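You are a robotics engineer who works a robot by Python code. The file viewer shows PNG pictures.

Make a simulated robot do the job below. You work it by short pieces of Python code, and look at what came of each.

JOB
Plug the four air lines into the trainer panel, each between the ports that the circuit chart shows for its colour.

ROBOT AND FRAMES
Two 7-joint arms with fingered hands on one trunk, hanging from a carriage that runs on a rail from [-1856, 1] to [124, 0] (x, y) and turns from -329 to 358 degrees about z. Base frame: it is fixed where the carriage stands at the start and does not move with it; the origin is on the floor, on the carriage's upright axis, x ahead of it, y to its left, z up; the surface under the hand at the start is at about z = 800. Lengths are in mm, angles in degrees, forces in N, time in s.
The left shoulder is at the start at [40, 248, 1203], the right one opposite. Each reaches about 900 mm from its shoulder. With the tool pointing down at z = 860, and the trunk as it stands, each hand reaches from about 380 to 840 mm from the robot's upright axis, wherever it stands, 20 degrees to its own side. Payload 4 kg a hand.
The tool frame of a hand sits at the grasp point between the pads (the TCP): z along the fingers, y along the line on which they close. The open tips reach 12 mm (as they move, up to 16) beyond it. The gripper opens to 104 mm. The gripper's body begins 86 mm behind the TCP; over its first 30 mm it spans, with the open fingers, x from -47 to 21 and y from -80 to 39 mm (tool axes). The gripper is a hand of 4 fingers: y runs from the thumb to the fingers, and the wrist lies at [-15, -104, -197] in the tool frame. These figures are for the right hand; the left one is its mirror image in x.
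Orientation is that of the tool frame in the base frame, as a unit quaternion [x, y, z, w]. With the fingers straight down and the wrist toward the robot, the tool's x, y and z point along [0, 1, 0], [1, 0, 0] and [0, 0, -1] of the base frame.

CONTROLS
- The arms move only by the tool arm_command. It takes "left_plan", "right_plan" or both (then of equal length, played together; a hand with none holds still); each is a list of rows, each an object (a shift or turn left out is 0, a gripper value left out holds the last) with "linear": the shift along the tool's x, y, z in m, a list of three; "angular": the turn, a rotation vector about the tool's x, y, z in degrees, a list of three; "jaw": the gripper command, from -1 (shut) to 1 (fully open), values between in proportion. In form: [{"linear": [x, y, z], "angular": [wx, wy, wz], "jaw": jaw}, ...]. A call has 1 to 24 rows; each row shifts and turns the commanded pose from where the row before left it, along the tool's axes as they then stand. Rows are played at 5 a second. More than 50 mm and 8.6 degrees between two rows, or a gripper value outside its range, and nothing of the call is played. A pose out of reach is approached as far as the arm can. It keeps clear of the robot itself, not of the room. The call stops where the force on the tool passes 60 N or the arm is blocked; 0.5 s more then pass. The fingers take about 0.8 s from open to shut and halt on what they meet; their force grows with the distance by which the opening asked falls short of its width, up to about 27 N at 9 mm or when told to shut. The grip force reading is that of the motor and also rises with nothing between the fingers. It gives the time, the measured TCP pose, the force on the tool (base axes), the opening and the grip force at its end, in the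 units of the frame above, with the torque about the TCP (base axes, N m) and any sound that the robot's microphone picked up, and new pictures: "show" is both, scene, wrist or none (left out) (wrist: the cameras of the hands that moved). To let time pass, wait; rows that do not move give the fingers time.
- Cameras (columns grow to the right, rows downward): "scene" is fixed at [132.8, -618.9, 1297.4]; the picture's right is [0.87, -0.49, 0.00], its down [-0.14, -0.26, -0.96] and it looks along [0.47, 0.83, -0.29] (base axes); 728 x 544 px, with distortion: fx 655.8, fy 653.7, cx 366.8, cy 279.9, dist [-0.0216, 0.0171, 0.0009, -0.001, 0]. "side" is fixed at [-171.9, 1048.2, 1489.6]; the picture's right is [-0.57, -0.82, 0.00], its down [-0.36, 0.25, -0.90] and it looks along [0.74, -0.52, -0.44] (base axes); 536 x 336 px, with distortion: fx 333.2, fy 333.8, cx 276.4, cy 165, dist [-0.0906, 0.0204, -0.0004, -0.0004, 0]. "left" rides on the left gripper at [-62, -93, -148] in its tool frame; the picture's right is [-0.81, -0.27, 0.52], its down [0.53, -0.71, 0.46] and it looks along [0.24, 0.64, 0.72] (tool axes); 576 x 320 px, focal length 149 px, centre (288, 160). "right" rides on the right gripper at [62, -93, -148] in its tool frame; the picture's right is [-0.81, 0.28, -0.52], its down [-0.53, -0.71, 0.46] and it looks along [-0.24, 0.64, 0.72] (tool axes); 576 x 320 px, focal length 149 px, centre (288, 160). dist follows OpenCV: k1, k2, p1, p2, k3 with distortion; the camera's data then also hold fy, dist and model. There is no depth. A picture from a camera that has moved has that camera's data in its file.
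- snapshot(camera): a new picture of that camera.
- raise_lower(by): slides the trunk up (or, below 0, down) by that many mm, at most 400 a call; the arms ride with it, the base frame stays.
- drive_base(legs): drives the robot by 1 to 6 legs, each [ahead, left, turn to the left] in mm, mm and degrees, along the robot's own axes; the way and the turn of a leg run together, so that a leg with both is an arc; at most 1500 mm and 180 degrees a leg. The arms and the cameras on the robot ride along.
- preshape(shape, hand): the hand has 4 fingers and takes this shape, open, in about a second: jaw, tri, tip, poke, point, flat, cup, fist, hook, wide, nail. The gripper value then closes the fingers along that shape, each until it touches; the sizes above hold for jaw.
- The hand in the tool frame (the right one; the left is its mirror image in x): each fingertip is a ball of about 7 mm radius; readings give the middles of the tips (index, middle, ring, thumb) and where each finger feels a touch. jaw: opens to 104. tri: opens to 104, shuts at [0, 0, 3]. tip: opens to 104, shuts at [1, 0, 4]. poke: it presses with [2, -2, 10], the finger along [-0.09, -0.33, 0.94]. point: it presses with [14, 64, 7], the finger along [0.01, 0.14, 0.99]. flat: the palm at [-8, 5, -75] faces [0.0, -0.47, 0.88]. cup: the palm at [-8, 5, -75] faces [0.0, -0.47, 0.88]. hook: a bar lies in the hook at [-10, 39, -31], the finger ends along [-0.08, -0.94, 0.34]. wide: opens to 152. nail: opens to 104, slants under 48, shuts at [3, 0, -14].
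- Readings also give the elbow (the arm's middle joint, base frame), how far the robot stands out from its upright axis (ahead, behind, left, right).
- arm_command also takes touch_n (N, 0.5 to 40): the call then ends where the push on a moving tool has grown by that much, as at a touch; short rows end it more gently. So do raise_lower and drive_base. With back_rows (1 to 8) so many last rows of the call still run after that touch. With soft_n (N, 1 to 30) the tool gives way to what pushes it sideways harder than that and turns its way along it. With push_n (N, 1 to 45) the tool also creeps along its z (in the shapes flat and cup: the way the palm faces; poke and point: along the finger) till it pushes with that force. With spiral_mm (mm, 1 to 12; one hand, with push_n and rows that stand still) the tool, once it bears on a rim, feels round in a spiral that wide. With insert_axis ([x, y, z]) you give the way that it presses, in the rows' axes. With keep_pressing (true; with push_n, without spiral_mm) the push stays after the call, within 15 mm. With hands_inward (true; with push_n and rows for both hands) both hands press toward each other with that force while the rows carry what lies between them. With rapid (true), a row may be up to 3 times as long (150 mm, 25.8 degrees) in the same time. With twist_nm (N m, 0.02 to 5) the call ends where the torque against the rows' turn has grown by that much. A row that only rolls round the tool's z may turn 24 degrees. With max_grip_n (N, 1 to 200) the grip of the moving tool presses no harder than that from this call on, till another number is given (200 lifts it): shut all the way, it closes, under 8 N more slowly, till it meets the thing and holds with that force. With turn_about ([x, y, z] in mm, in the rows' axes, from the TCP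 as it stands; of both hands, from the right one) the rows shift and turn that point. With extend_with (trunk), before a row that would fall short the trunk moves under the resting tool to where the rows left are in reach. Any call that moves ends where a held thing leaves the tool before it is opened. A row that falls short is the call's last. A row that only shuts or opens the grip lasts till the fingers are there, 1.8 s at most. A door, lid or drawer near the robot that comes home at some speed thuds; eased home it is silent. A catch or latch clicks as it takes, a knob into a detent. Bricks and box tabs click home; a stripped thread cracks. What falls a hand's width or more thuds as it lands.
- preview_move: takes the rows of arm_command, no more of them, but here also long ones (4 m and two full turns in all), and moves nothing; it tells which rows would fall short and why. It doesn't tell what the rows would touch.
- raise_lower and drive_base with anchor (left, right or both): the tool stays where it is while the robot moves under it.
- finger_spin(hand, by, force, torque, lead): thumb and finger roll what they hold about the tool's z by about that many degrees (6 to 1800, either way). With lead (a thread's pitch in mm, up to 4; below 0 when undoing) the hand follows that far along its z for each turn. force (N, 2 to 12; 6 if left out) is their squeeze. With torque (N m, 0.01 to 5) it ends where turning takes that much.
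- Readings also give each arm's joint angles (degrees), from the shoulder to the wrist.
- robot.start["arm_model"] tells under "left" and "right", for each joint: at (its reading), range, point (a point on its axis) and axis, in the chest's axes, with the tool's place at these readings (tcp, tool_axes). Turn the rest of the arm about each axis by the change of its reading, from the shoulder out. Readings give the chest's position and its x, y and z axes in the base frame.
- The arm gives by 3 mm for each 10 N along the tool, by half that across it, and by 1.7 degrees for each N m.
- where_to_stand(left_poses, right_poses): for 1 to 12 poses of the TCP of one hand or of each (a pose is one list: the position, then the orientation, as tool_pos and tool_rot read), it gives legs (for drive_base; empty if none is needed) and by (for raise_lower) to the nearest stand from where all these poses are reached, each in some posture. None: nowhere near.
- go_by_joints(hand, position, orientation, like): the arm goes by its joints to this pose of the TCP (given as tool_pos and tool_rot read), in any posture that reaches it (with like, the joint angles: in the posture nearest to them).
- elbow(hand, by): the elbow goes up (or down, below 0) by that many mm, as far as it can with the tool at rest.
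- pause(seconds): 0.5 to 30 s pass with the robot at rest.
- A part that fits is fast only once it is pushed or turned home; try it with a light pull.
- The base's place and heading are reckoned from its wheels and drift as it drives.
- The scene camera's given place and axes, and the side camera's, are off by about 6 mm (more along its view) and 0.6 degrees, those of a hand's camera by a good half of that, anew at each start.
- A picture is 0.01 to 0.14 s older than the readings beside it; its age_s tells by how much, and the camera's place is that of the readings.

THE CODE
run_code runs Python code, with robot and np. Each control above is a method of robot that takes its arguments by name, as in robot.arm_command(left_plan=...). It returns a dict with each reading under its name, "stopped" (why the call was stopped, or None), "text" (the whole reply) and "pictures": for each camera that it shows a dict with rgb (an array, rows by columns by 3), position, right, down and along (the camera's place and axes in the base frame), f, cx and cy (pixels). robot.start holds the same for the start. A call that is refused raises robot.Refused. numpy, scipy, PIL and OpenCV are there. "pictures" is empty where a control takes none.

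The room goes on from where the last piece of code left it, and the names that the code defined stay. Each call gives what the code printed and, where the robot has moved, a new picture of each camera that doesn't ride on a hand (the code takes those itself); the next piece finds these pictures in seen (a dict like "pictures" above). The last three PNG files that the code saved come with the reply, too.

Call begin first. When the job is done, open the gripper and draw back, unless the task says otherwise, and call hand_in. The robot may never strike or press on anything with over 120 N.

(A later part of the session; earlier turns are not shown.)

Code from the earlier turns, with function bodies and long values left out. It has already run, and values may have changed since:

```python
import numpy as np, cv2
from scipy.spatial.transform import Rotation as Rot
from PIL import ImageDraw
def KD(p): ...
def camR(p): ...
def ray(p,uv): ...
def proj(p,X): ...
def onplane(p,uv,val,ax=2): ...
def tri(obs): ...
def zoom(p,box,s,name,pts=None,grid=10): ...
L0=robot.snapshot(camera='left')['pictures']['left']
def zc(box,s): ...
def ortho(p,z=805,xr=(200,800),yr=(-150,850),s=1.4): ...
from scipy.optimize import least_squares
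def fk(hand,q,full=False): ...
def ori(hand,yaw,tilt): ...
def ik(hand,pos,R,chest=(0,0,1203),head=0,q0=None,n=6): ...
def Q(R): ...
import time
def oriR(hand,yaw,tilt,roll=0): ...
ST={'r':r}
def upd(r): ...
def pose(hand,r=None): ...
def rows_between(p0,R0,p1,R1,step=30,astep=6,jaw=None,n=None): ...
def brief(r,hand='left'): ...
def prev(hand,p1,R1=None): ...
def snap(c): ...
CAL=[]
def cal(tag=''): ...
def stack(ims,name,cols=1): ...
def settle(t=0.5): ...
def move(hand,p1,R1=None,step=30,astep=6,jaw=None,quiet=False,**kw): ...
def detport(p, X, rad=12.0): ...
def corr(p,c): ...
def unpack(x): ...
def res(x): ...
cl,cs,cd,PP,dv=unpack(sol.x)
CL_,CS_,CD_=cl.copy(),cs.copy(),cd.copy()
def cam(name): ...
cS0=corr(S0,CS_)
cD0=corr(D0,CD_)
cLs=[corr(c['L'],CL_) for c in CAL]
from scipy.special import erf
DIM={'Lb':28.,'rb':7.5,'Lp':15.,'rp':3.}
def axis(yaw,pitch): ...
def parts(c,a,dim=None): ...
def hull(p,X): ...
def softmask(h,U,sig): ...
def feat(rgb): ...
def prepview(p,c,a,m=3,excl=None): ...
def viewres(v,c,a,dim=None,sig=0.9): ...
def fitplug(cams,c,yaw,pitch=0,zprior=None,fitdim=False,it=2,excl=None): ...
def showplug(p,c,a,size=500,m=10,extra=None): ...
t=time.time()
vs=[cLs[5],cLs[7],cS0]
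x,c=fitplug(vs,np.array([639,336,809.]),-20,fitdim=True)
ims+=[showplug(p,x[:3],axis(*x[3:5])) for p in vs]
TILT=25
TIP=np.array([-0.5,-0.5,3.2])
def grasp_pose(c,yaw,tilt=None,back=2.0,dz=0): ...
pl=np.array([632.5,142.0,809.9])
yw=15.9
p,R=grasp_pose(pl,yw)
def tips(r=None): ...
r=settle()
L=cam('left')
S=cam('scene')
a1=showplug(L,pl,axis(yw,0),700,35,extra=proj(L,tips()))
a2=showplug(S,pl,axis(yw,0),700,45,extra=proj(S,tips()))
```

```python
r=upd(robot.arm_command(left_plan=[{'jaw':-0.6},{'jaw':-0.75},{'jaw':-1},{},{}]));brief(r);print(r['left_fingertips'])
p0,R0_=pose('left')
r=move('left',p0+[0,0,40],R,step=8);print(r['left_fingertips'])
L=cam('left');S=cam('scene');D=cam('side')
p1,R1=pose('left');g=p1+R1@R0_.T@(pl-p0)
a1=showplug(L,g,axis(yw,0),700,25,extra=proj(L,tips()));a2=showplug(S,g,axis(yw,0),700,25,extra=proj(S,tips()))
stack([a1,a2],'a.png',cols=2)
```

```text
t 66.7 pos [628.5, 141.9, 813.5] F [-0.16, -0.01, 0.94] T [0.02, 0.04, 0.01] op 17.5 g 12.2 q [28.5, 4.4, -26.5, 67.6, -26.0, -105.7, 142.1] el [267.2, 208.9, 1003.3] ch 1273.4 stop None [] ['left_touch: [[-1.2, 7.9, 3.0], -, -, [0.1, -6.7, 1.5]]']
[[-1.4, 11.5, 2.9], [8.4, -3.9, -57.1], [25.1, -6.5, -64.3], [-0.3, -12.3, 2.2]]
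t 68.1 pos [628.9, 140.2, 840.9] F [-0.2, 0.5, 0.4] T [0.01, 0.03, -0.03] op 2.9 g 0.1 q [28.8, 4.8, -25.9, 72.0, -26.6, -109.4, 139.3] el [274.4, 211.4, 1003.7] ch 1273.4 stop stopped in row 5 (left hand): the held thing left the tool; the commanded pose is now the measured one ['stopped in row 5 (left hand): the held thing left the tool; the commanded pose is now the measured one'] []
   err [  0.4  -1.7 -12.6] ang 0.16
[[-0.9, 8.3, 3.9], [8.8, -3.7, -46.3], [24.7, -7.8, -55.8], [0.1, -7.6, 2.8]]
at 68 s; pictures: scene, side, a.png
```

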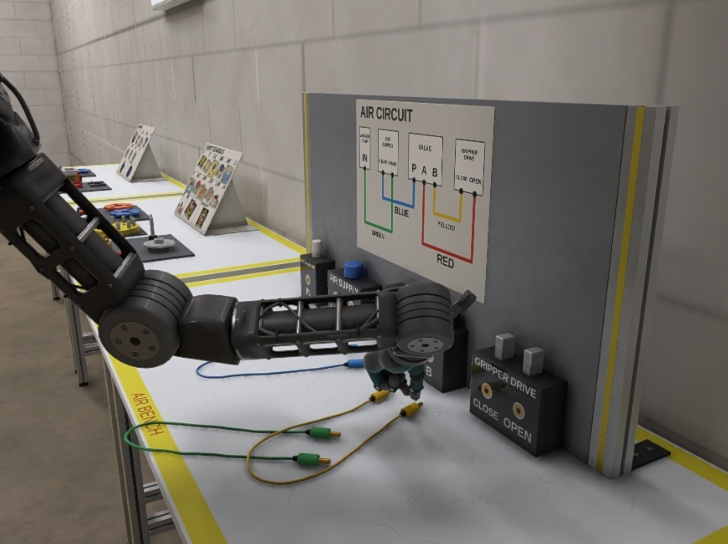

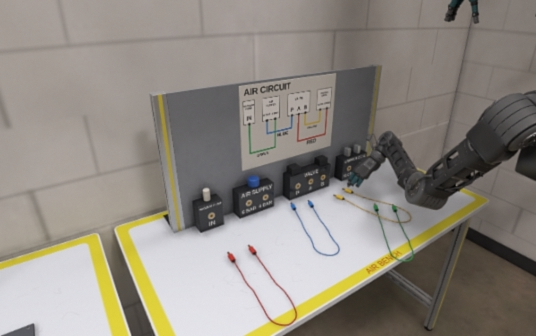

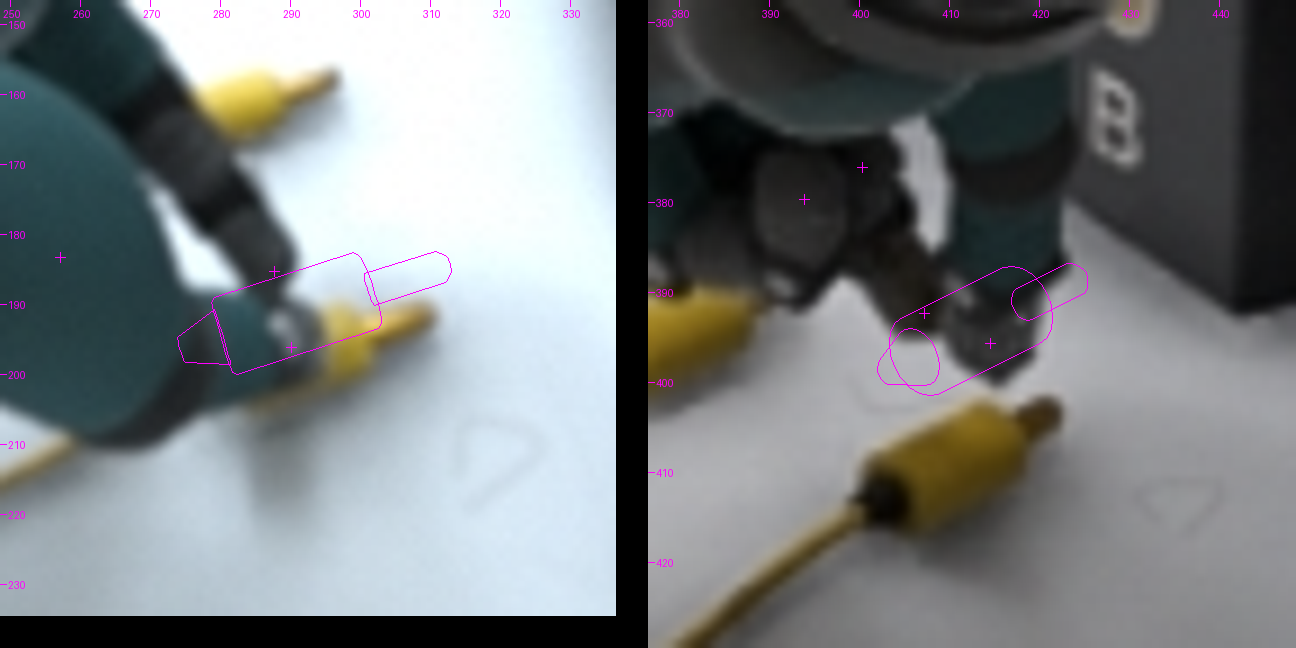

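```python
p1,R1=pose('left')
move('left',p1+[-25,0,30],R1)
upd(robot.preshape(shape='nail',hand='left'))
r=upd(robot.arm_command(left_plan=[{'jaw':-0.45},{},{}]));brief(r);print(r['left_fingertips'])
L=cam('left');S=cam('scene');D=cam('side')
x,c=fitplug([L,S],np.array([631,143,809.9]),15.9);print(x,c)
stack([showplug(q,x[:3],axis(*x[3:5]),600,22) for q in (L,S)],'a.png',cols=2)
```

```text
t 69.6 pos [602.0, 141.2, 869.6] F [-0.14, -0.38, 0.21] T [0.02, 0.03, -0.01] op 0.0 g 26.9 q [25.0, 5.1, -24.8, 82.3, -29.6, -115.1, 135.5] el [250.2, 217.3, 990.3] ch 1273.9 stop None [] []
   err [-1.9  1.  -1.3] ang 0.11
t 72.7 pos [602.0, 141.1, 869.6] F [0.19, -0.11, -0.06] T [-0.02, -0.04, -0.03] op 28.4 g 0.1 q [25.0, 5.1, -24.8, 82.3, -29.6, -115.1, 135.5] el [250.2, 217.3, 990.3] ch 1273.9 stop None [] []
[[-2.2, 20.7, -13.9], [8.5, -3.5, -46.7], [25.0, -6.7, -55.1], [-2.2, -22.4, -15.3]]
[628.94 142.61 811.08  17.48  -1.49] 1.9820267932948452
at 73 s; pictures: scene, side, a.png
```

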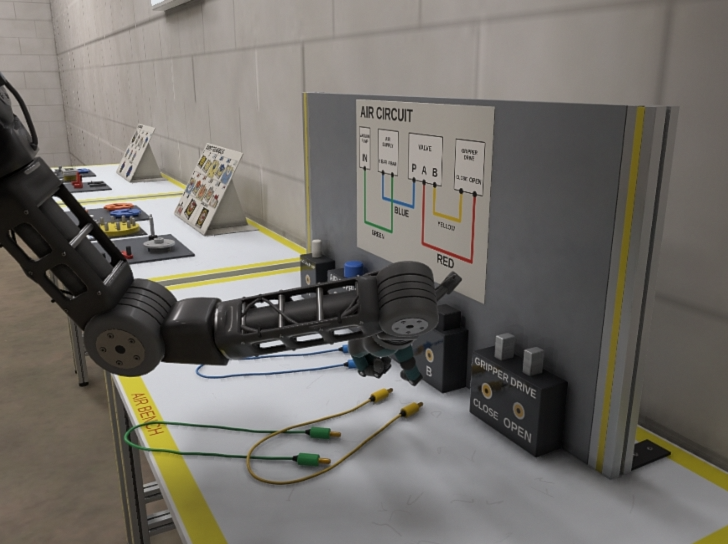

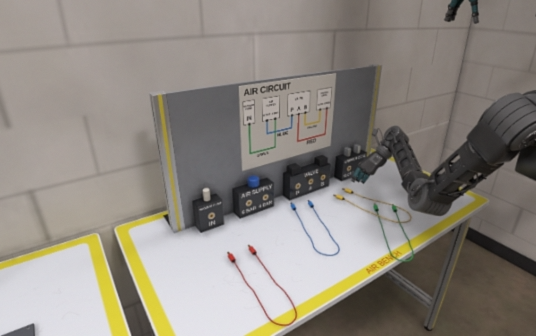

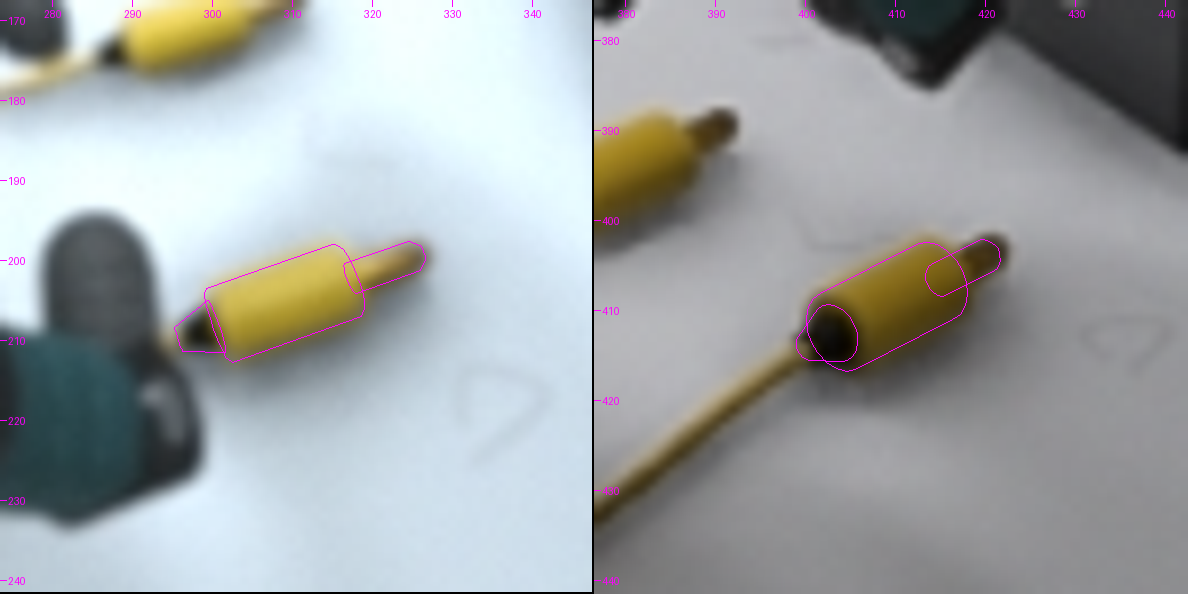

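```python
TILT=17
TIP=np.array([-2.6,-0.8,-14.6])
pl=np.array([629.6,142.6,809.9]);yw=17
p,R=grasp_pose(pl,yw)
move('left',p+[0,0,30],R)
move('left',p+[0,0,7],R)
r=move('left',p+[0,0,-8],R,step=1.5,touch_n=2.5)
r=settle();brief(r);print(tips());print(r['left_fingertips'])
L=cam('left');S=cam('scene')
a1=showplug(L,pl,axis(yw,0),700,35,extra=proj(L,tips()));a2=showplug(S,pl,axis(yw,0),700,45,extra=proj(S,tips()))
stack([a1,a2],'a.png',cols=2)
```

```text
t 74.1 pos [630.6, 142.6, 826.0] F [-0.09, 0.03, -0.09] T [0.02, 0.02, 0.01] op 28.6 g 0.1 q [31.9, 1.9, -20.9, 64.6, -25.7, -109.4, 134.8] el [280.0, 192.3, 1015.5] ch 1273.9 stop None [] []
   err [ 1.44 -0.7   0.82] ang 0.34
t 75.3 pos [629.1, 143.0, 801.6] F [0.42, -0.28, -0.16] T [-0.01, 0.01, 0.0] op 28.6 g 0.1 q [31.8, 1.2, -20.7, 60.4, -25.9, -106.3, 136.4] el [281.8, 189.2, 1014.9] ch 1273.9 stop None [] []
   err [-0.06 -0.3  -0.58] ang 0.28
t 77.6 pos [630.7, 143.0, 793.0] F [-0.5, -0.7, 0.4] T [-0.01, -0.01, -0.01] op 28.7 g 0.1 q [32.0, 1.0, -20.4, 58.8, -25.6, -104.9, 136.8] el [282.4, 187.9, 1013.8] ch 1273.9 stop stopped in row 9 (left hand): the force on the tool changed by as much as was asked; the commanded pose now lies on the row's line, as far along as the tool got ["stopped in row 9 (left hand): the force on the tool changed by as much as was asked; the commanded pose now lies on the row's line, as far along as the tool got"] ['left_touch: [[3.2, 14.8, -7.9], -, -, -]']
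   err [ 1.54 -0.3   5.82] ang 0.43
t 78.1 pos [630.7, 143.0, 792.9] F [-0.13, -0.01, 0.68] T [0.01, -0.03, 0.01] op 29.6 g 0.0 q [32.0, 1.0, -20.4, 58.8, -25.6, -104.9, 136.8] el [282.4, 187.9, 1013.8] ch 1273.9 stop None [] []
[[622.18 163.76 807.04]
 [611.14 133.46 835.23]
 [594.67 125.07 838.57]
 [635.1  120.96 808.26]]
[[-2.1, 22.3, -14.2], [8.5, -3.5, -46.7], [25.0, -6.7, -55.1], [-2.2, -22.4, -15.3]]
at 78 s; pictures: scene, side, a.png
```

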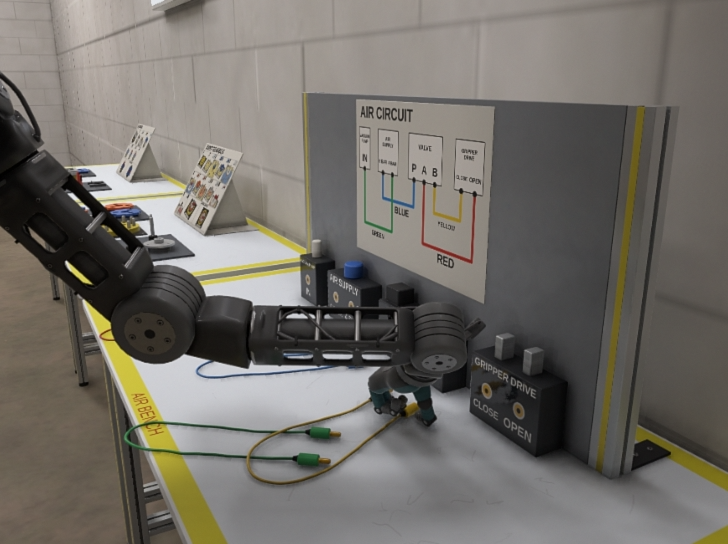

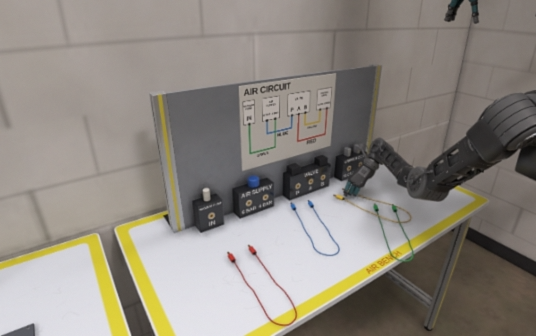

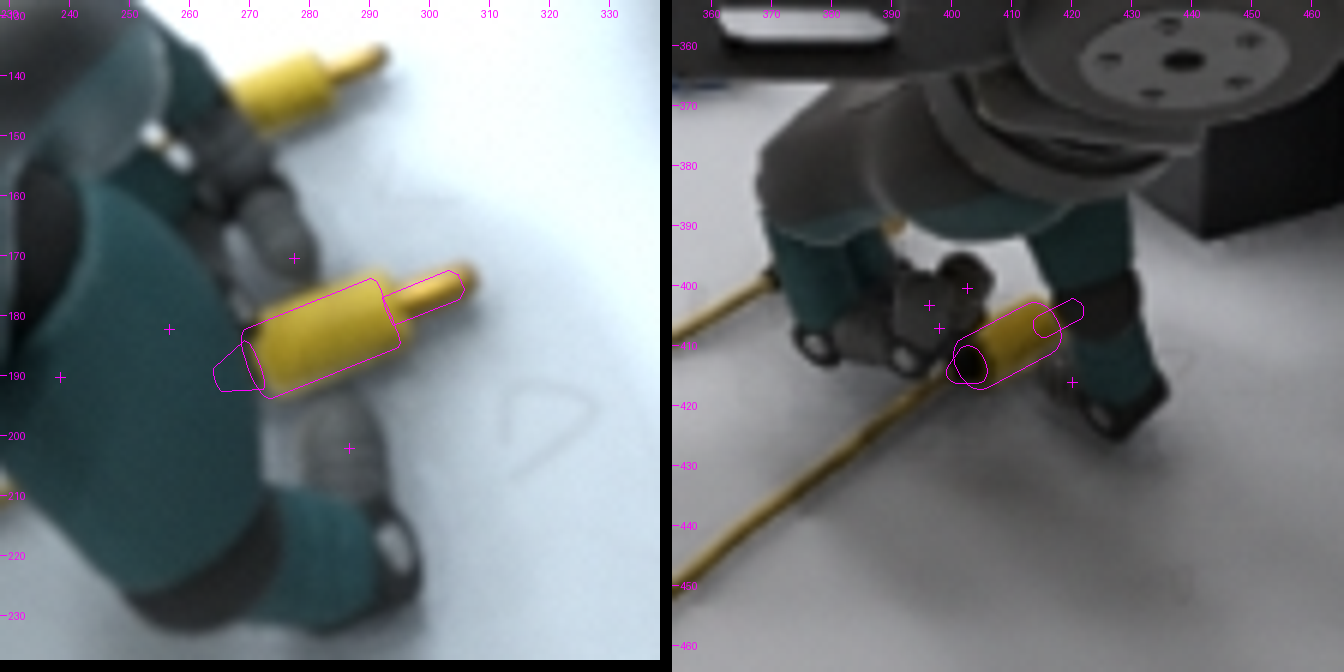

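```python
p0,R0_=pose('left')
dn=[float(v) for v in R0_.T@[0,0,-1.]]
try:
    r=upd(robot.arm_command(left_plan=[{'jaw':-1},{},{}],max_grip_n=5,push_n=3,insert_axis=dn))
except robot.Refused as e:
    print('refused',e); r=upd(robot.arm_command(left_plan=[{'jaw':-1},{},{}],max_grip_n=5,push_n=3))
brief(r);print(r['left_fingertips']);print(tips())
L=cam('left');S=cam('scene')
a1=showplug(L,pl,axis(yw,0),600,25,extra=proj(L,tips()));a2=showplug(S,pl,axis(yw,0),600,25,extra=proj(S,tips()))
p0,R0_=pose('left')
r=move('left',p0+[0,0,32],R,step=8);print(r['left_fingertips'])
L=cam('left');S=cam('scene');D=cam('side')
p1,R1=pose('left');g=p1+R1@R0_.T@(pl-p0)
stack([a1,a2,showplug(L,g,axis(yw,0),600,25,extra=proj(L,tips())),showplug(S,g,axis(yw,0),600,25,extra=proj(S,tips()))],'a.png',cols=2)
```

```text
t 79.8 pos [630.7, 144.6, 793.1] F [0.02, -0.02, 3.58] T [0.04, -0.02, 0.03] op 10.1 g 4.7 q [32.1, 0.9, -20.4, 58.5, -25.7, -104.8, 136.9] el [282.3, 188.9, 1016.8] ch 1273.9 stop None [] ['left_touch: [[-2.0, 8.8, -11.3], -, -, [-3.0, -8.1, -14.8]]']
[[-4.2, 10.1, -14.1], [8.2, -2.7, -52.7], [24.9, -7.0, -60.6], [-2.7, -14.2, -15.1]]
[[627.69 154.29 807.78]
 [609.44 135.41 841.22]
 [593.24 125.95 843.99]
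 [633.17 130.56 808.38]]
t 81.7 pos [629.4, 142.5, 824.0] F [-0.41, 0.16, 0.05] T [-0.03, 0.04, 0.02] op 10.1 g 2.9 q [31.8, 1.5, -20.4, 64.2, -26.4, -109.2, 134.4] el [279.6, 193.2, 1015.9] ch 1273.9 stop None [] ['left_touch: [[-2.7, 5.7, -14.2], -, -, [-3.2, -9.1, -15.1]]']
   err [-1.3 -2.1 -1.1] ang 0.19
[[-2.9, 11.6, -13.8], [8.3, -3.1, -54.2], [25.7, -5.1, -61.8], [-3.1, -15.0, -14.7]]
at 82 s; pictures: scene, side, a.png
```

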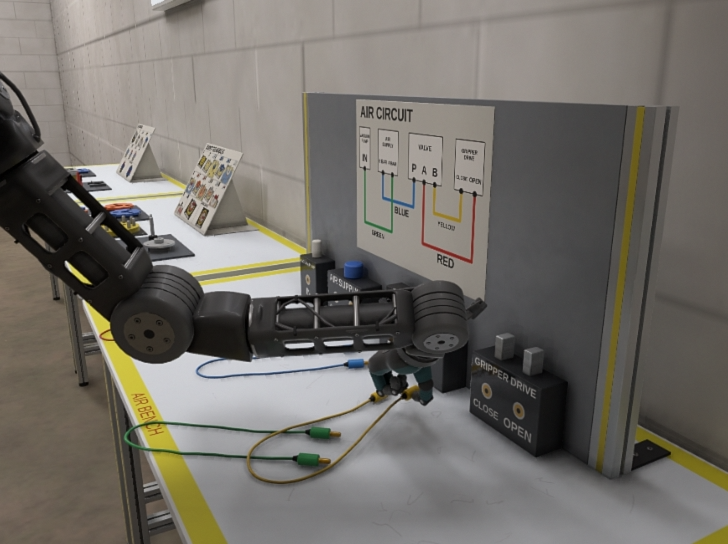

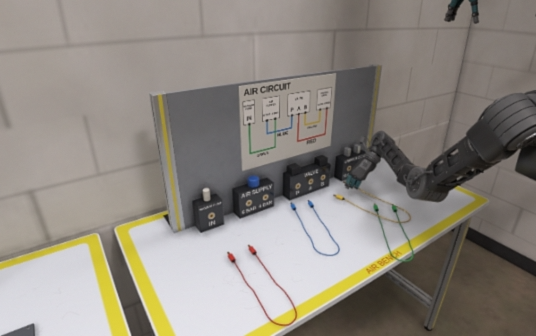

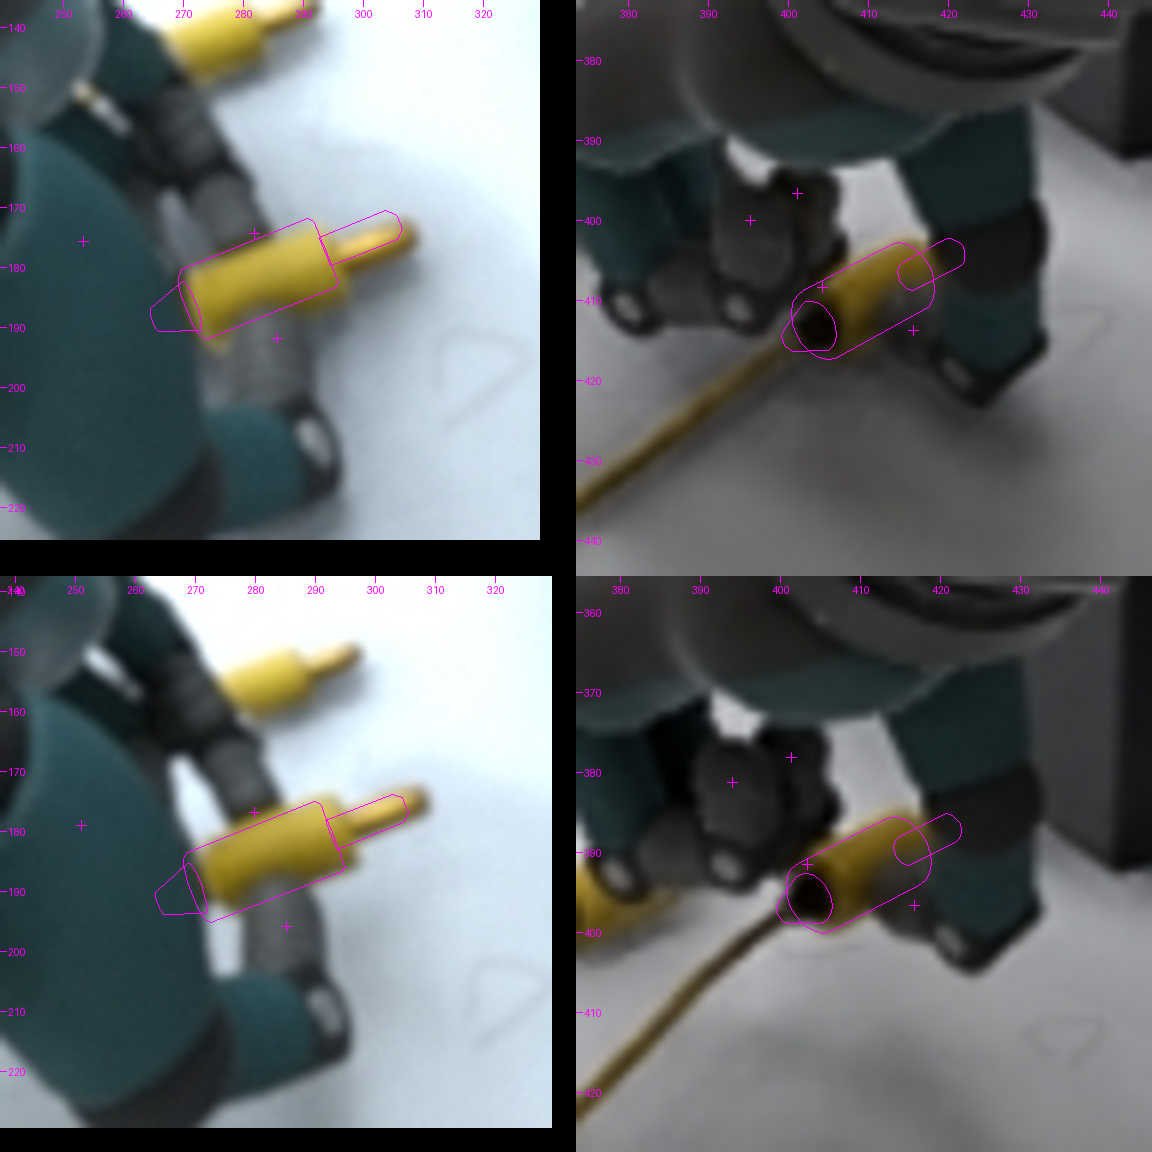

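```python
ims=[]
for gN in [9,14,20]:
    r=upd(robot.arm_command(left_plan=[{'jaw':-1},{},{},{}],max_grip_n=gN));brief(r);print(r['left_fingertips'])
    L=cam('left');ims.append(showplug(L,g,axis(yw,0),500,15,extra=proj(L,tips())))
    if r['stopped']:break
stack(ims,'a.png',cols=3)
```

```text
t 82.6 pos [629.4, 142.4, 823.9] F [0.2, 0.06, -0.05] T [0.02, 0.0, -0.01] op 10.8 g 3.5 q [31.8, 1.5, -20.4, 64.2, -26.4, -109.2, 134.4] el [279.6, 193.2, 1015.9] ch 1273.9 stop None [] ['left_touch: [[-2.8, 7.6, -13.8], -, -, [-2.9, -6.9, -15.1]]']
[[-4.3, 12.4, -14.2], [8.4, -3.4, -54.6], [25.2, -5.1, -61.6], [-2.6, -13.5, -16.6]]
t 83.5 pos [629.3, 142.5, 823.9] F [0.13, -0.08, -0.31] T [-0.02, 0.02, 0.02] op 8.8 g 6.3 q [31.8, 1.5, -20.4, 64.2, -26.4, -109.2, 134.4] el [279.6, 193.2, 1015.9] ch 1273.9 stop None [] ['left_touch: [[-4.6, 6.0, -12.6], -, -, [-3.8, -9.5, -15.2]]']
[[-4.3, 11.8, -13.4], [7.7, -2.2, -57.7], [24.4, -3.5, -64.5], [-2.2, -14.6, -14.9]]
t 84.4 pos [629.4, 142.5, 823.9] F [-0.39, -0.07, 0.0] T [-0.01, 0.05, 0.03] op 8.5 g 8.8 q [31.8, 1.5, -20.4, 64.2, -26.4, -109.2, 134.4] el [279.6, 193.2, 1015.9] ch 1273.9 stop None [] ['left_touch: [[-3.3, 5.9, -12.6], -, -, [-3.3, -9.3, -14.8]]']
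[[-3.0, 10.3, -13.4], [8.1, -2.0, -58.8], [24.4, -3.5, -64.5], [-2.2, -14.6, -14.9]]
at 84 s; pictures: scene, side, a.png
```

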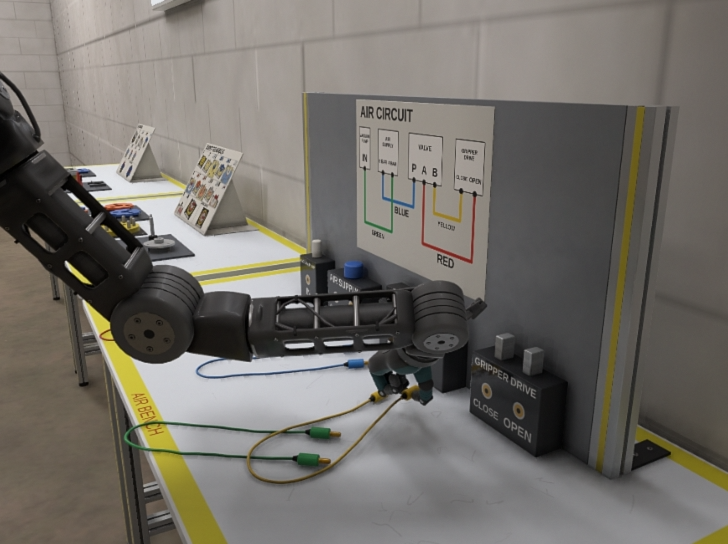

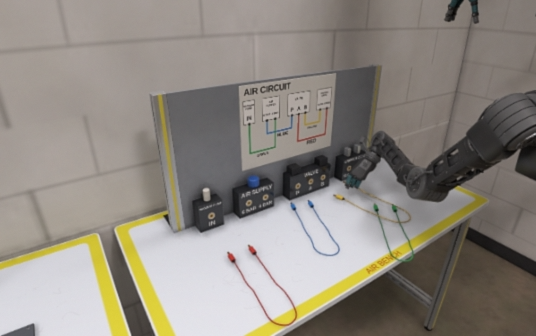

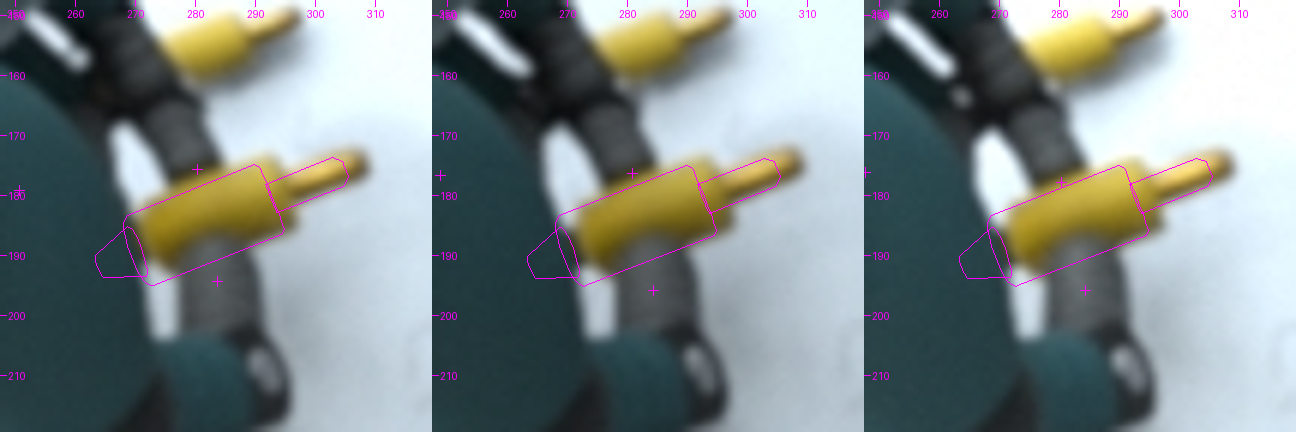

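```python
r=upd(robot.arm_command(left_plan=[{'jaw':-1},{},{},{}],max_grip_n=200));brief(r);print(r['left_fingertips'])
L=cam('left');S=cam('scene')
x,c=fitplug([L,S],g+axis(yw,0)*2.5+[0,0,1],yw);print(x,c)
p1,R1=pose('left');ct=R1.T@(x[:3]-p1);at=R1.T@axis(*x[3:5]);print(ct,at)
ims=[showplug(q,x[:3],axis(*x[3:5]),500,15) for q in (L,S)]
def pose_for(tip,ct,at,roll=0,a=np.array([1.,0,0])):
    # tool pose that puts the pin's end at 'tip', with the plug along a
    Rn=oriR('left',0,TILT,roll);v=Rn@at;k=np.cross(v,a);s=np.linalg.norm(k)
    R=Rot.from_rotvec(k/max(s,1e-9)*np.arctan2(s,v@a)).as_matrix()@Rn
    return np.array(tip,float)-R@(ct+at*(DIM['Lb']/2+DIM['Lp'])),R
at0=ori('left',0,TILT).T@np.array([1.,0,0])
port=PP['CL']
if not r['stopped']:
    p,R=pose_for(port-[25,0,0],ct,at0,roll=-12);print(p)
    r=move('left',p,R,step=12,astep=3)
    L=cam('left');S=cam('scene');D=cam('side')
    p1,R1=pose('left');c1=p1+R1@ct;a1=R1@at
    ims+=[showplug(q,c1,a1,500,m,extra=proj(q,port)) for q,m in ((L,28),(S,20),(D,12))]
stack(ims,'a.png',cols=3)
```

```text
t 85.3 pos [629.4, 142.4, 823.9] F [-0.04, -0.18, -0.22] T [-0.02, 0.02, 0.01] op 8.0 g 12.0 q [31.8, 1.5, -20.4, 64.2, -26.4, -109.2, 134.4] el [279.6, 193.2, 1015.9] ch 1273.9 stop None [] ['left_touch: [[-3.6, 6.1, -12.7], -, -, [-3.1, -7.8, -15.3]]']
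[[-3.7, 10.0, -14.0], [8.1, -2.0, -58.8], [24.4, -3.5, -64.5], [-2.2, -14.6, -14.9]]
[631.22 141.45 841.41  13.84   3.64] 6.266114924191273
[ -6.52  -1.39 -16.32] [-0.97 -0.05  0.23]
[657.75  61.89 840.1 ]
t 87.9 pos [658.0, 61.9, 840.3] F [0.2, -0.22, -0.15] T [0.04, 0.02, -0.01] op 8.0 g 12.2 q [32.7, -0.9, -20.3, 67.8, -19.5, -99.2, 124.5] el [279.9, 178.0, 1019.1] ch 1273.9 stop None [] ['left_touch: [[-3.8, 5.9, -12.5], -, -, [-2.9, -7.8, -14.7]]']
   err [0.25 0.01 0.2 ] ang 0.63
at 88 s; pictures: scene, side, a.png
```

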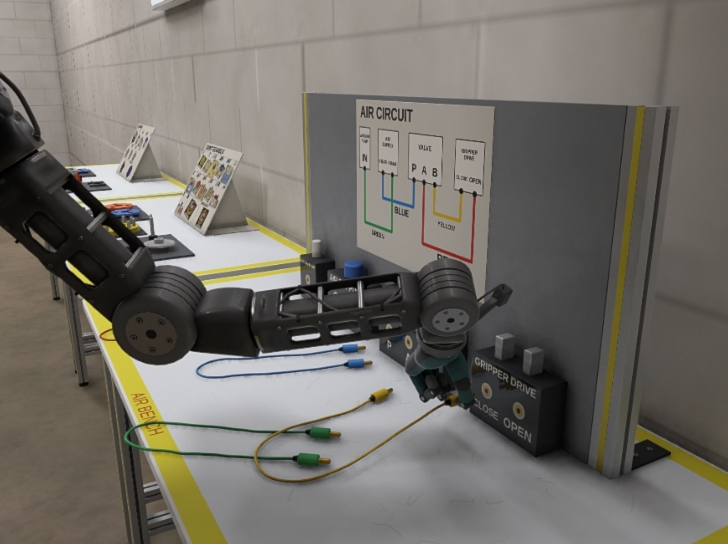

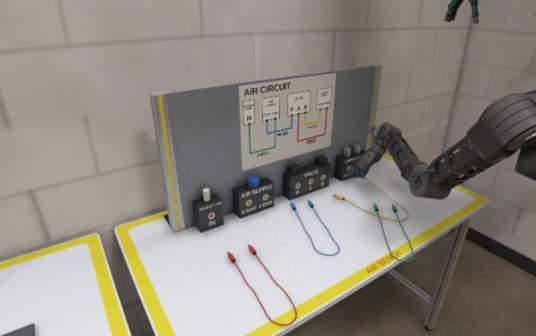

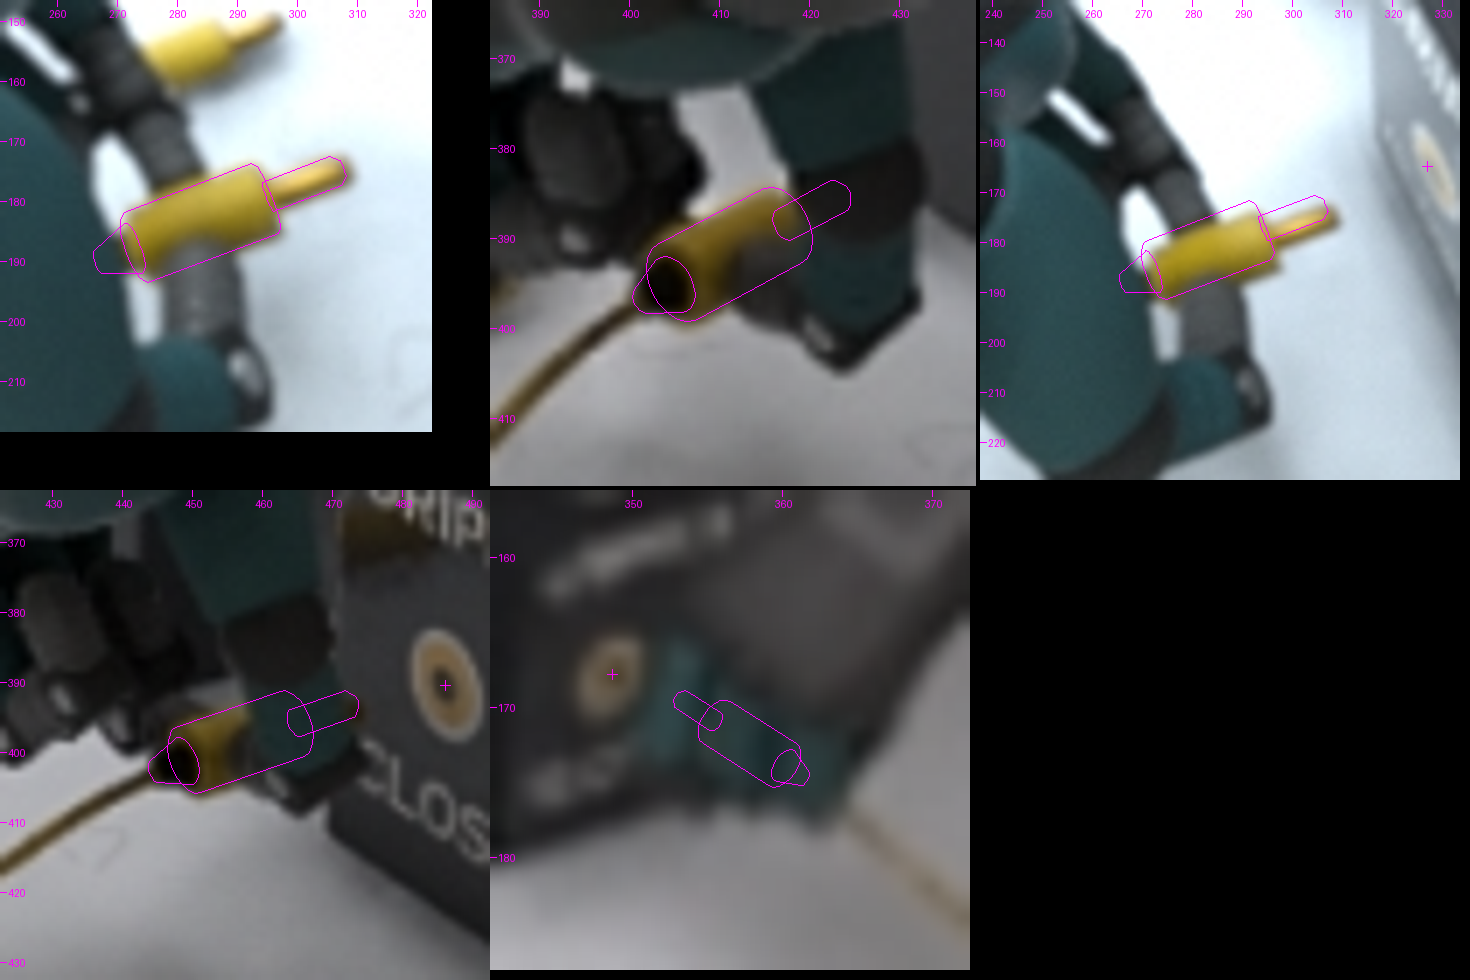

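```python
p_,R_=pose('left',robot.start);R_=Rot.from_quat([.70711,.70711,0,0]).as_matrix()
Lr=snap('left');r=settle();p1,R1=pose('left');print(p1,R1.T@(Lr['position']-p1),camR(Lr)@R1)
Lr=snap('left');print(R1.T@(Lr['position']-p1),camR(Lr)@R1)
print(R_.T@(L0['position']-p_),camR(L0)@R_)
acc=[];accR=[]
for c in CAL[8:]:
    p_,R_=pose('left',c['r']);acc.append(R_.T@(c['L']['position']-p_));accR.append(camR(c['L'])@R_)
    print(acc[-1],accR[-1].round(4).ravel())
```

```text
[658.   62.  840.2] [ -62.83  -95.23 -147.65] [[-0.81 -0.28  0.52]
 [ 0.53 -0.71  0.45]
 [ 0.24  0.64  0.73]]
[ -62.81  -95.11 -147.57] [[-0.81 -0.28  0.52]
 [ 0.53 -0.71  0.45]
 [ 0.24  0.64  0.73]]
[ -62.9  -91.8 -148.3] [[-0.81 -0.27  0.52]
 [ 0.53 -0.71  0.45]
 [ 0.25  0.64  0.72]]
[ -60.26  -93.71 -147.16] [-0.81 -0.28  0.52  0.53 -0.71  0.45  0.24  0.64  0.73]
[ -61.98  -95.07 -148.11] [-0.81 -0.27  0.52  0.53 -0.71  0.46  0.24  0.65  0.72]
[ -63.32  -93.34 -145.96] [-0.81 -0.28  0.52  0.53 -0.71  0.46  0.24  0.64  0.72]
[ -62.39  -93.69 -147.89] [-0.81 -0.28  0.52  0.53 -0.71  0.46  0.24  0.65  0.72]
at 88 s; pictures: scene, side
```

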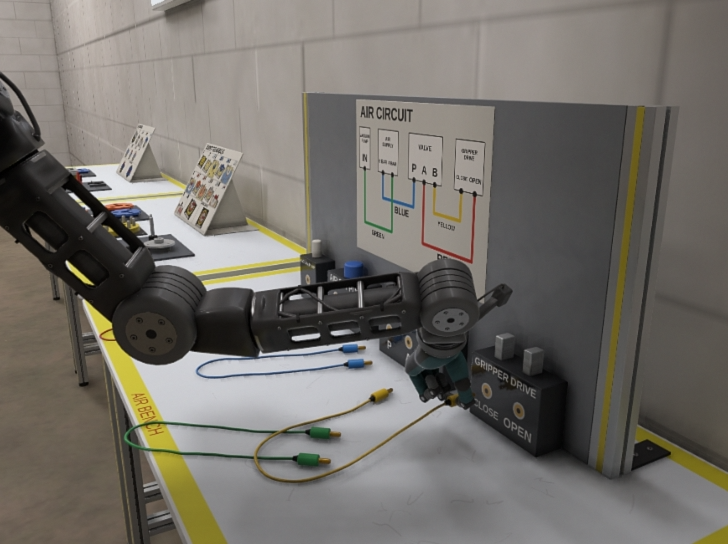

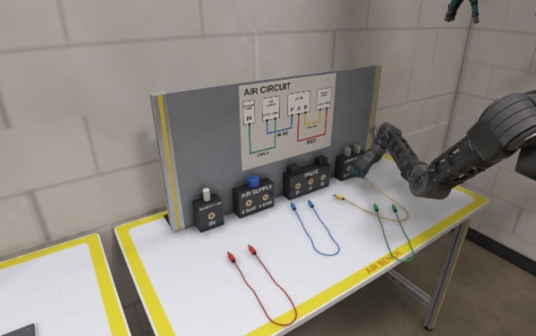

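```python
accR=[camR(L0)@Rot.from_quat([.70711,.70711,0,0]).as_matrix()]+[camR(c['L'])@pose('left',c['r'])[1] for c in CAL]
RCT=Rot.from_matrix(np.array(accR)).mean().as_matrix();PCT=np.array([-62.,-93,-148]);print(RCT.round(4))
def tool_from(raw):
    U,_,V=np.linalg.svd(camR(raw));R=(U@V).T@RCT;return np.array(raw['position'])-R@PCT,R
def look():
    raw=snap('left');L=corr(raw,CL_);L['tool']=tool_from(raw);return L
_pose=pose
def pose(hand,r=None):
    if hand=='left' and r is None: return look()['tool']
    return _pose(hand,r)
def chroma(rgb,col):
    x=rgb.astype(float);R,G,B=x[...,0],x[...,1],x[...,2]
    return {'y':(R+G)/2-B,'b':B-R,'g':G-(R+B)/2,'r':R-(G+B)/2}[col]
def fit_inhand(L,col,ct0,at0,S=None,wy=1.0):
    # fit in the hand camera; priors: the plug lies between the tips and square to the pinch
    p,R=L['tool'];ft=np.array(ST['r']['left_fingertips']);mid=(ft[0]+ft[3])/2
    c=p+R@ct0;a=R@at0;x=np.r_[c,np.degrees(np.arctan2(a[1],a[0])),np.degrees(np.arcsin(a[2]))]
    H,W=L['rgb'].shape[:2];yy,xx=np.mgrid[:H,:W];U=np.c_[xx.ravel(),yy.ravel()].astype(float)
    for k in range(3):
        a=axis(*x[3:]);s=((U-proj(L,x[:3]))@(lambda d:d/np.linalg.norm(d))(proj(L,x[:3]+a*10)-proj(L,x[:3]))).reshape(H,W)
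        d=proj(L,x[:3]+a*10)-proj(L,x[:3]);d/=np.linalg.norm(d);t=((U-proj(L,x[:3]))@np.array([-d[1],d[0]])).reshape(H,W)
        th=(proj(L,p+R@ft[3])-proj(L,x[:3]))@d
        ex=((np.abs(s-th)<8.5)&(t>1.0))|((np.abs(s-th-2)<9)&(t<-6.5))|((xx<273.5)&(np.abs(t)>4))|(xx<271)
        v=prepview(L,x[:3],a,3,ex)
        def f(x):
            a=axis(*x[3:]);ct=R.T@(x[:3]-p);at=R.T@a;on=ct+at*((mid-ct)@at)
            return np.r_[viewres(v,x[:3],a),(on[1]-(-1.2))*.5,(on[2]+15.8)*.5,np.degrees(at[1])*.15*wy]
        xs=x.copy();s_=least_squares(lambda d:f(xs+d-1),np.ones(5),diff_step=0.05,loss='soft_l1',f_scale=.15,max_nfev=25);x=xs+s_.x-1
    return R.T@(x[:3]-p),R.T@axis(*x[3:]),x,s_.cost
L=look();S=cam('scene');print(L['tool'][0])
for wy in [0.2,1,3]:
    ct,at,x,c=fit_inhand(L,'y',np.array([-6.5,-1.4,-16.3]),at0,wy=wy);tip=x[:3]+axis(*x[3:])*28.75;print(wy,ct,at.round(3),x,c,'tip-port',tip-port)
d=detport(L,port);print(d[:2],proj(L,port))
stack([showplug(q,x[:3],axis(*x[3:]),700,m,extra=proj(q,[port,tip+[(port-tip)[0],0,0]])) for q,m in ((L,28),(S,20))],'a.png',cols=2)
```

```text
[[-0.81 -0.28  0.52]
 [ 0.53 -0.71  0.46]
 [ 0.24  0.64  0.72]]
[658.88  59.61 840.38]
0.2 [ -5.72  -0.88 -15.25] [-0.92  0.04  0.39] [659.8   62.18 856.47   1.27  -6.27] 1.258565363041801 tip-port [-24.6   -1.36  -4.19]
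1 [ -5.79  -0.84 -15.18] [-0.92  0.03  0.38] [659.88  62.21 856.42   0.82  -5.3 ] 1.2900706709642502 tip-port [-24.46  -1.55  -3.76]
3 [ -5.84  -0.76 -15.19] [-0.94  0.    0.36] [659.93  62.29 856.42  -0.09  -3.52] 1.338497827494832 tip-port [-24.34  -1.92  -2.87]
(array([328.67, 165.77]), 0.8635532259941101) [327.09 164.81]
at 88 s; pictures: a.png
```

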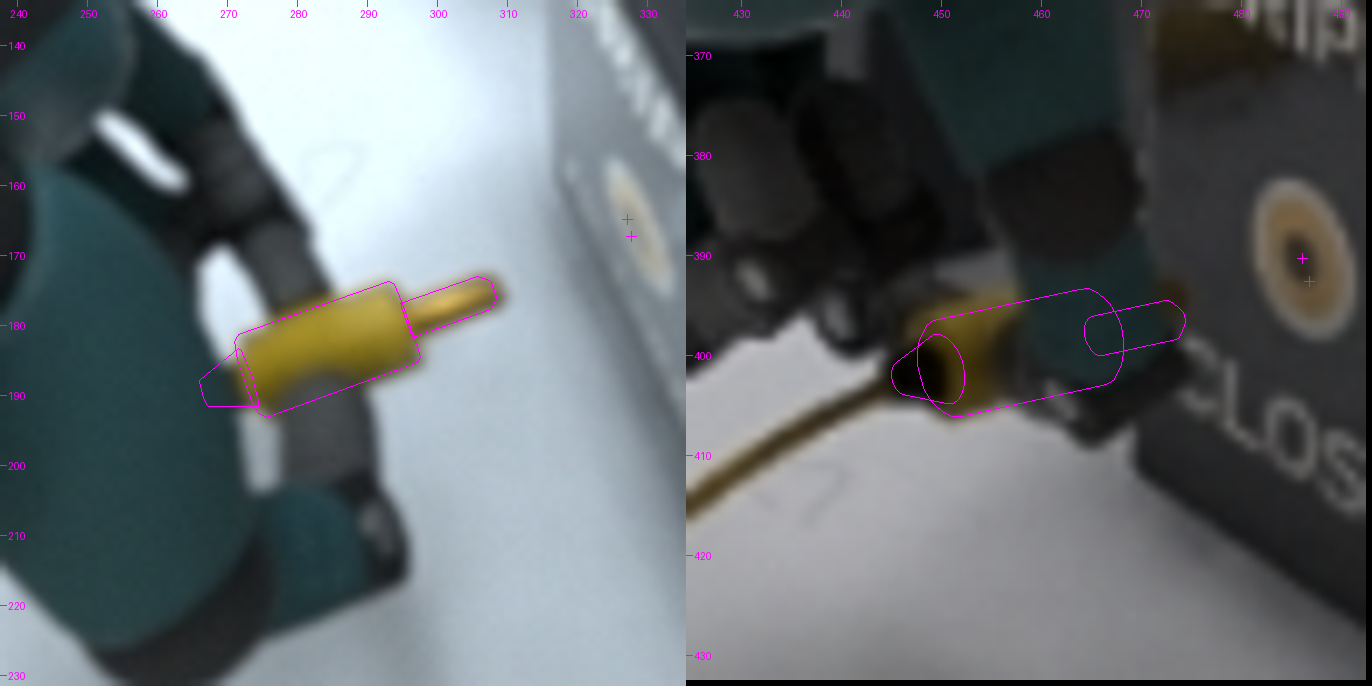

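```python
def look(port=None):
    raw=snap('left');L=corr(raw,CL_);pc,Rc=tool_from(raw);pr,Rr=_pose('left')
    L['tool']=(pc,Rc)
    L['avg']=((pc+pr)/2,Rot.from_matrix(np.array([Rc,Rr])).mean().as_matrix())
    return L
def pose(hand,r=None):
    if hand=='left' and r is None: return look()['avg']
    return _pose(hand,r)
def fit_inhand(L,ct0=np.array([-6.,-1.4,-16.3]),at0=None,wp=.3,wy=.3):
    p,R=L['tool'];ft=np.array(ST['r']['left_fingertips']);mid=np.array([-3,-1.4,-16.3])
    if at0 is None: at0=ori('left',0,TILT).T@np.array([1.,0,0])
    c=p+R@ct0;a=R@at0;x=np.r_[c,np.degrees(np.arctan2(a[1],a[0])),np.degrees(np.arcsin(a[2]))]
    H,W=L['rgb'].shape[:2];yy,xx=np.mgrid[:H,:W];U=np.c_[xx.ravel(),yy.ravel()].astype(float)
    for k in range(3):
        a=axis(*x[3:]);d=proj(L,x[:3]+a*10)-proj(L,x[:3]);d/=np.linalg.norm(d)
        s=((U-proj(L,x[:3]))@d).reshape(H,W);t=((U-proj(L,x[:3]))@np.array([-d[1],d[0]])).reshape(H,W)
        th=(proj(L,p+R@np.array([-2.4,-14.5,-15]))-proj(L,x[:3]))@d
        ex=((np.abs(s-th)<8.5)&(t>1.0))|((np.abs(s-th-2)<9)&(t<-6.5))|((xx<273.5)&(np.abs(t)>4))|(xx<271)
        v=prepview(L,x[:3],a,3,ex)
        def f(x):
            a=axis(*x[3:]);ct=R.T@(x[:3]-p);at=R.T@a;on=ct+at*((mid-ct)@at)
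            return np.r_[viewres(v,x[:3],a),(on[1]-mid[1])*.5,(on[2]-mid[2])*.5,np.degrees(at[1]+.05)*wy,(np.degrees(np.arctan2(at[2],-at[0]))-TILT)*wp]
        xs=x.copy();s_=least_squares(lambda d:f(xs+d-1),np.ones(5),diff_step=0.05,loss='soft_l1',f_scale=.15,max_nfev=25);x=xs+s_.x-1
    return R.T@(x[:3]-p),R.T@axis(*x[3:]),x,s_.cost
HL=DIM['Lb']/2+DIM['Lp']
def inhand(port,name='a.png',refit=True,**kw):
    global ct,at
    L=look();S=cam('scene')
    if refit: ct,at,x,c=fit_inhand(L,**kw)
    p,R=L['tool'];c1=p+R@ct;a1=R@at
    p,R=L['avg'];c2=p+R@ct;a2=R@at;tip=c2+a2*HL
    print('ct',ct,'at',at.round(3),'tilt',round(np.degrees(np.arctan2(at[2],-at[0])),1),'world dir',a2.round(3),'tip-port avg',tip-port,'cam',c1+a1*HL-port)
    ims=[showplug(L,c1,a1,650,22,extra=proj(L,[port])),showplug(S,c2,a2,650,18,extra=proj(S,[port]))]
    stack(ims,name,cols=2);return L,S
inhand(port,'b.png')
p,R=pose_for(port-[6,0,0],ct,at,roll=-12)
r=move('left',p,R,step=6,astep=2)
inhand(port);
```

```text
ct [ -5.97  -0.84 -15.24] at [-0.96 -0.04  0.29] tilt 16.9 world dir [ 1.   -0.03  0.01] tip-port avg [-24.64  -1.58  -0.67] cam [-24.2   -2.77  -0.58]
t 90.1 pos [677.2, 63.5, 841.6] F [-0.15, 0.16, -0.35] T [0.01, 0.01, 0.04] op 8.0 g 12.3 q [36.9, -1.8, -19.2, 61.0, -19.3, -97.6, 125.1] el [300.7, 167.9, 1033.1] ch 1273.9 stop None [] ['left_touch: [[-4.3, 6.1, -14.3], -, -, [-3.4, -9.0, -14.8]]']
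   err [0.57 1.58 0.22] ang 0.49
ct [ -6.19  -0.87 -15.28] at [-0.96 -0.04  0.29] tilt 16.9 world dir [ 1.   -0.01  0.  ] tip-port avg [-5.25  1.34  0.4 ] cam [-4.98  1.02  0.42]
at 90 s; pictures: scene, side, b.png, a.png
```

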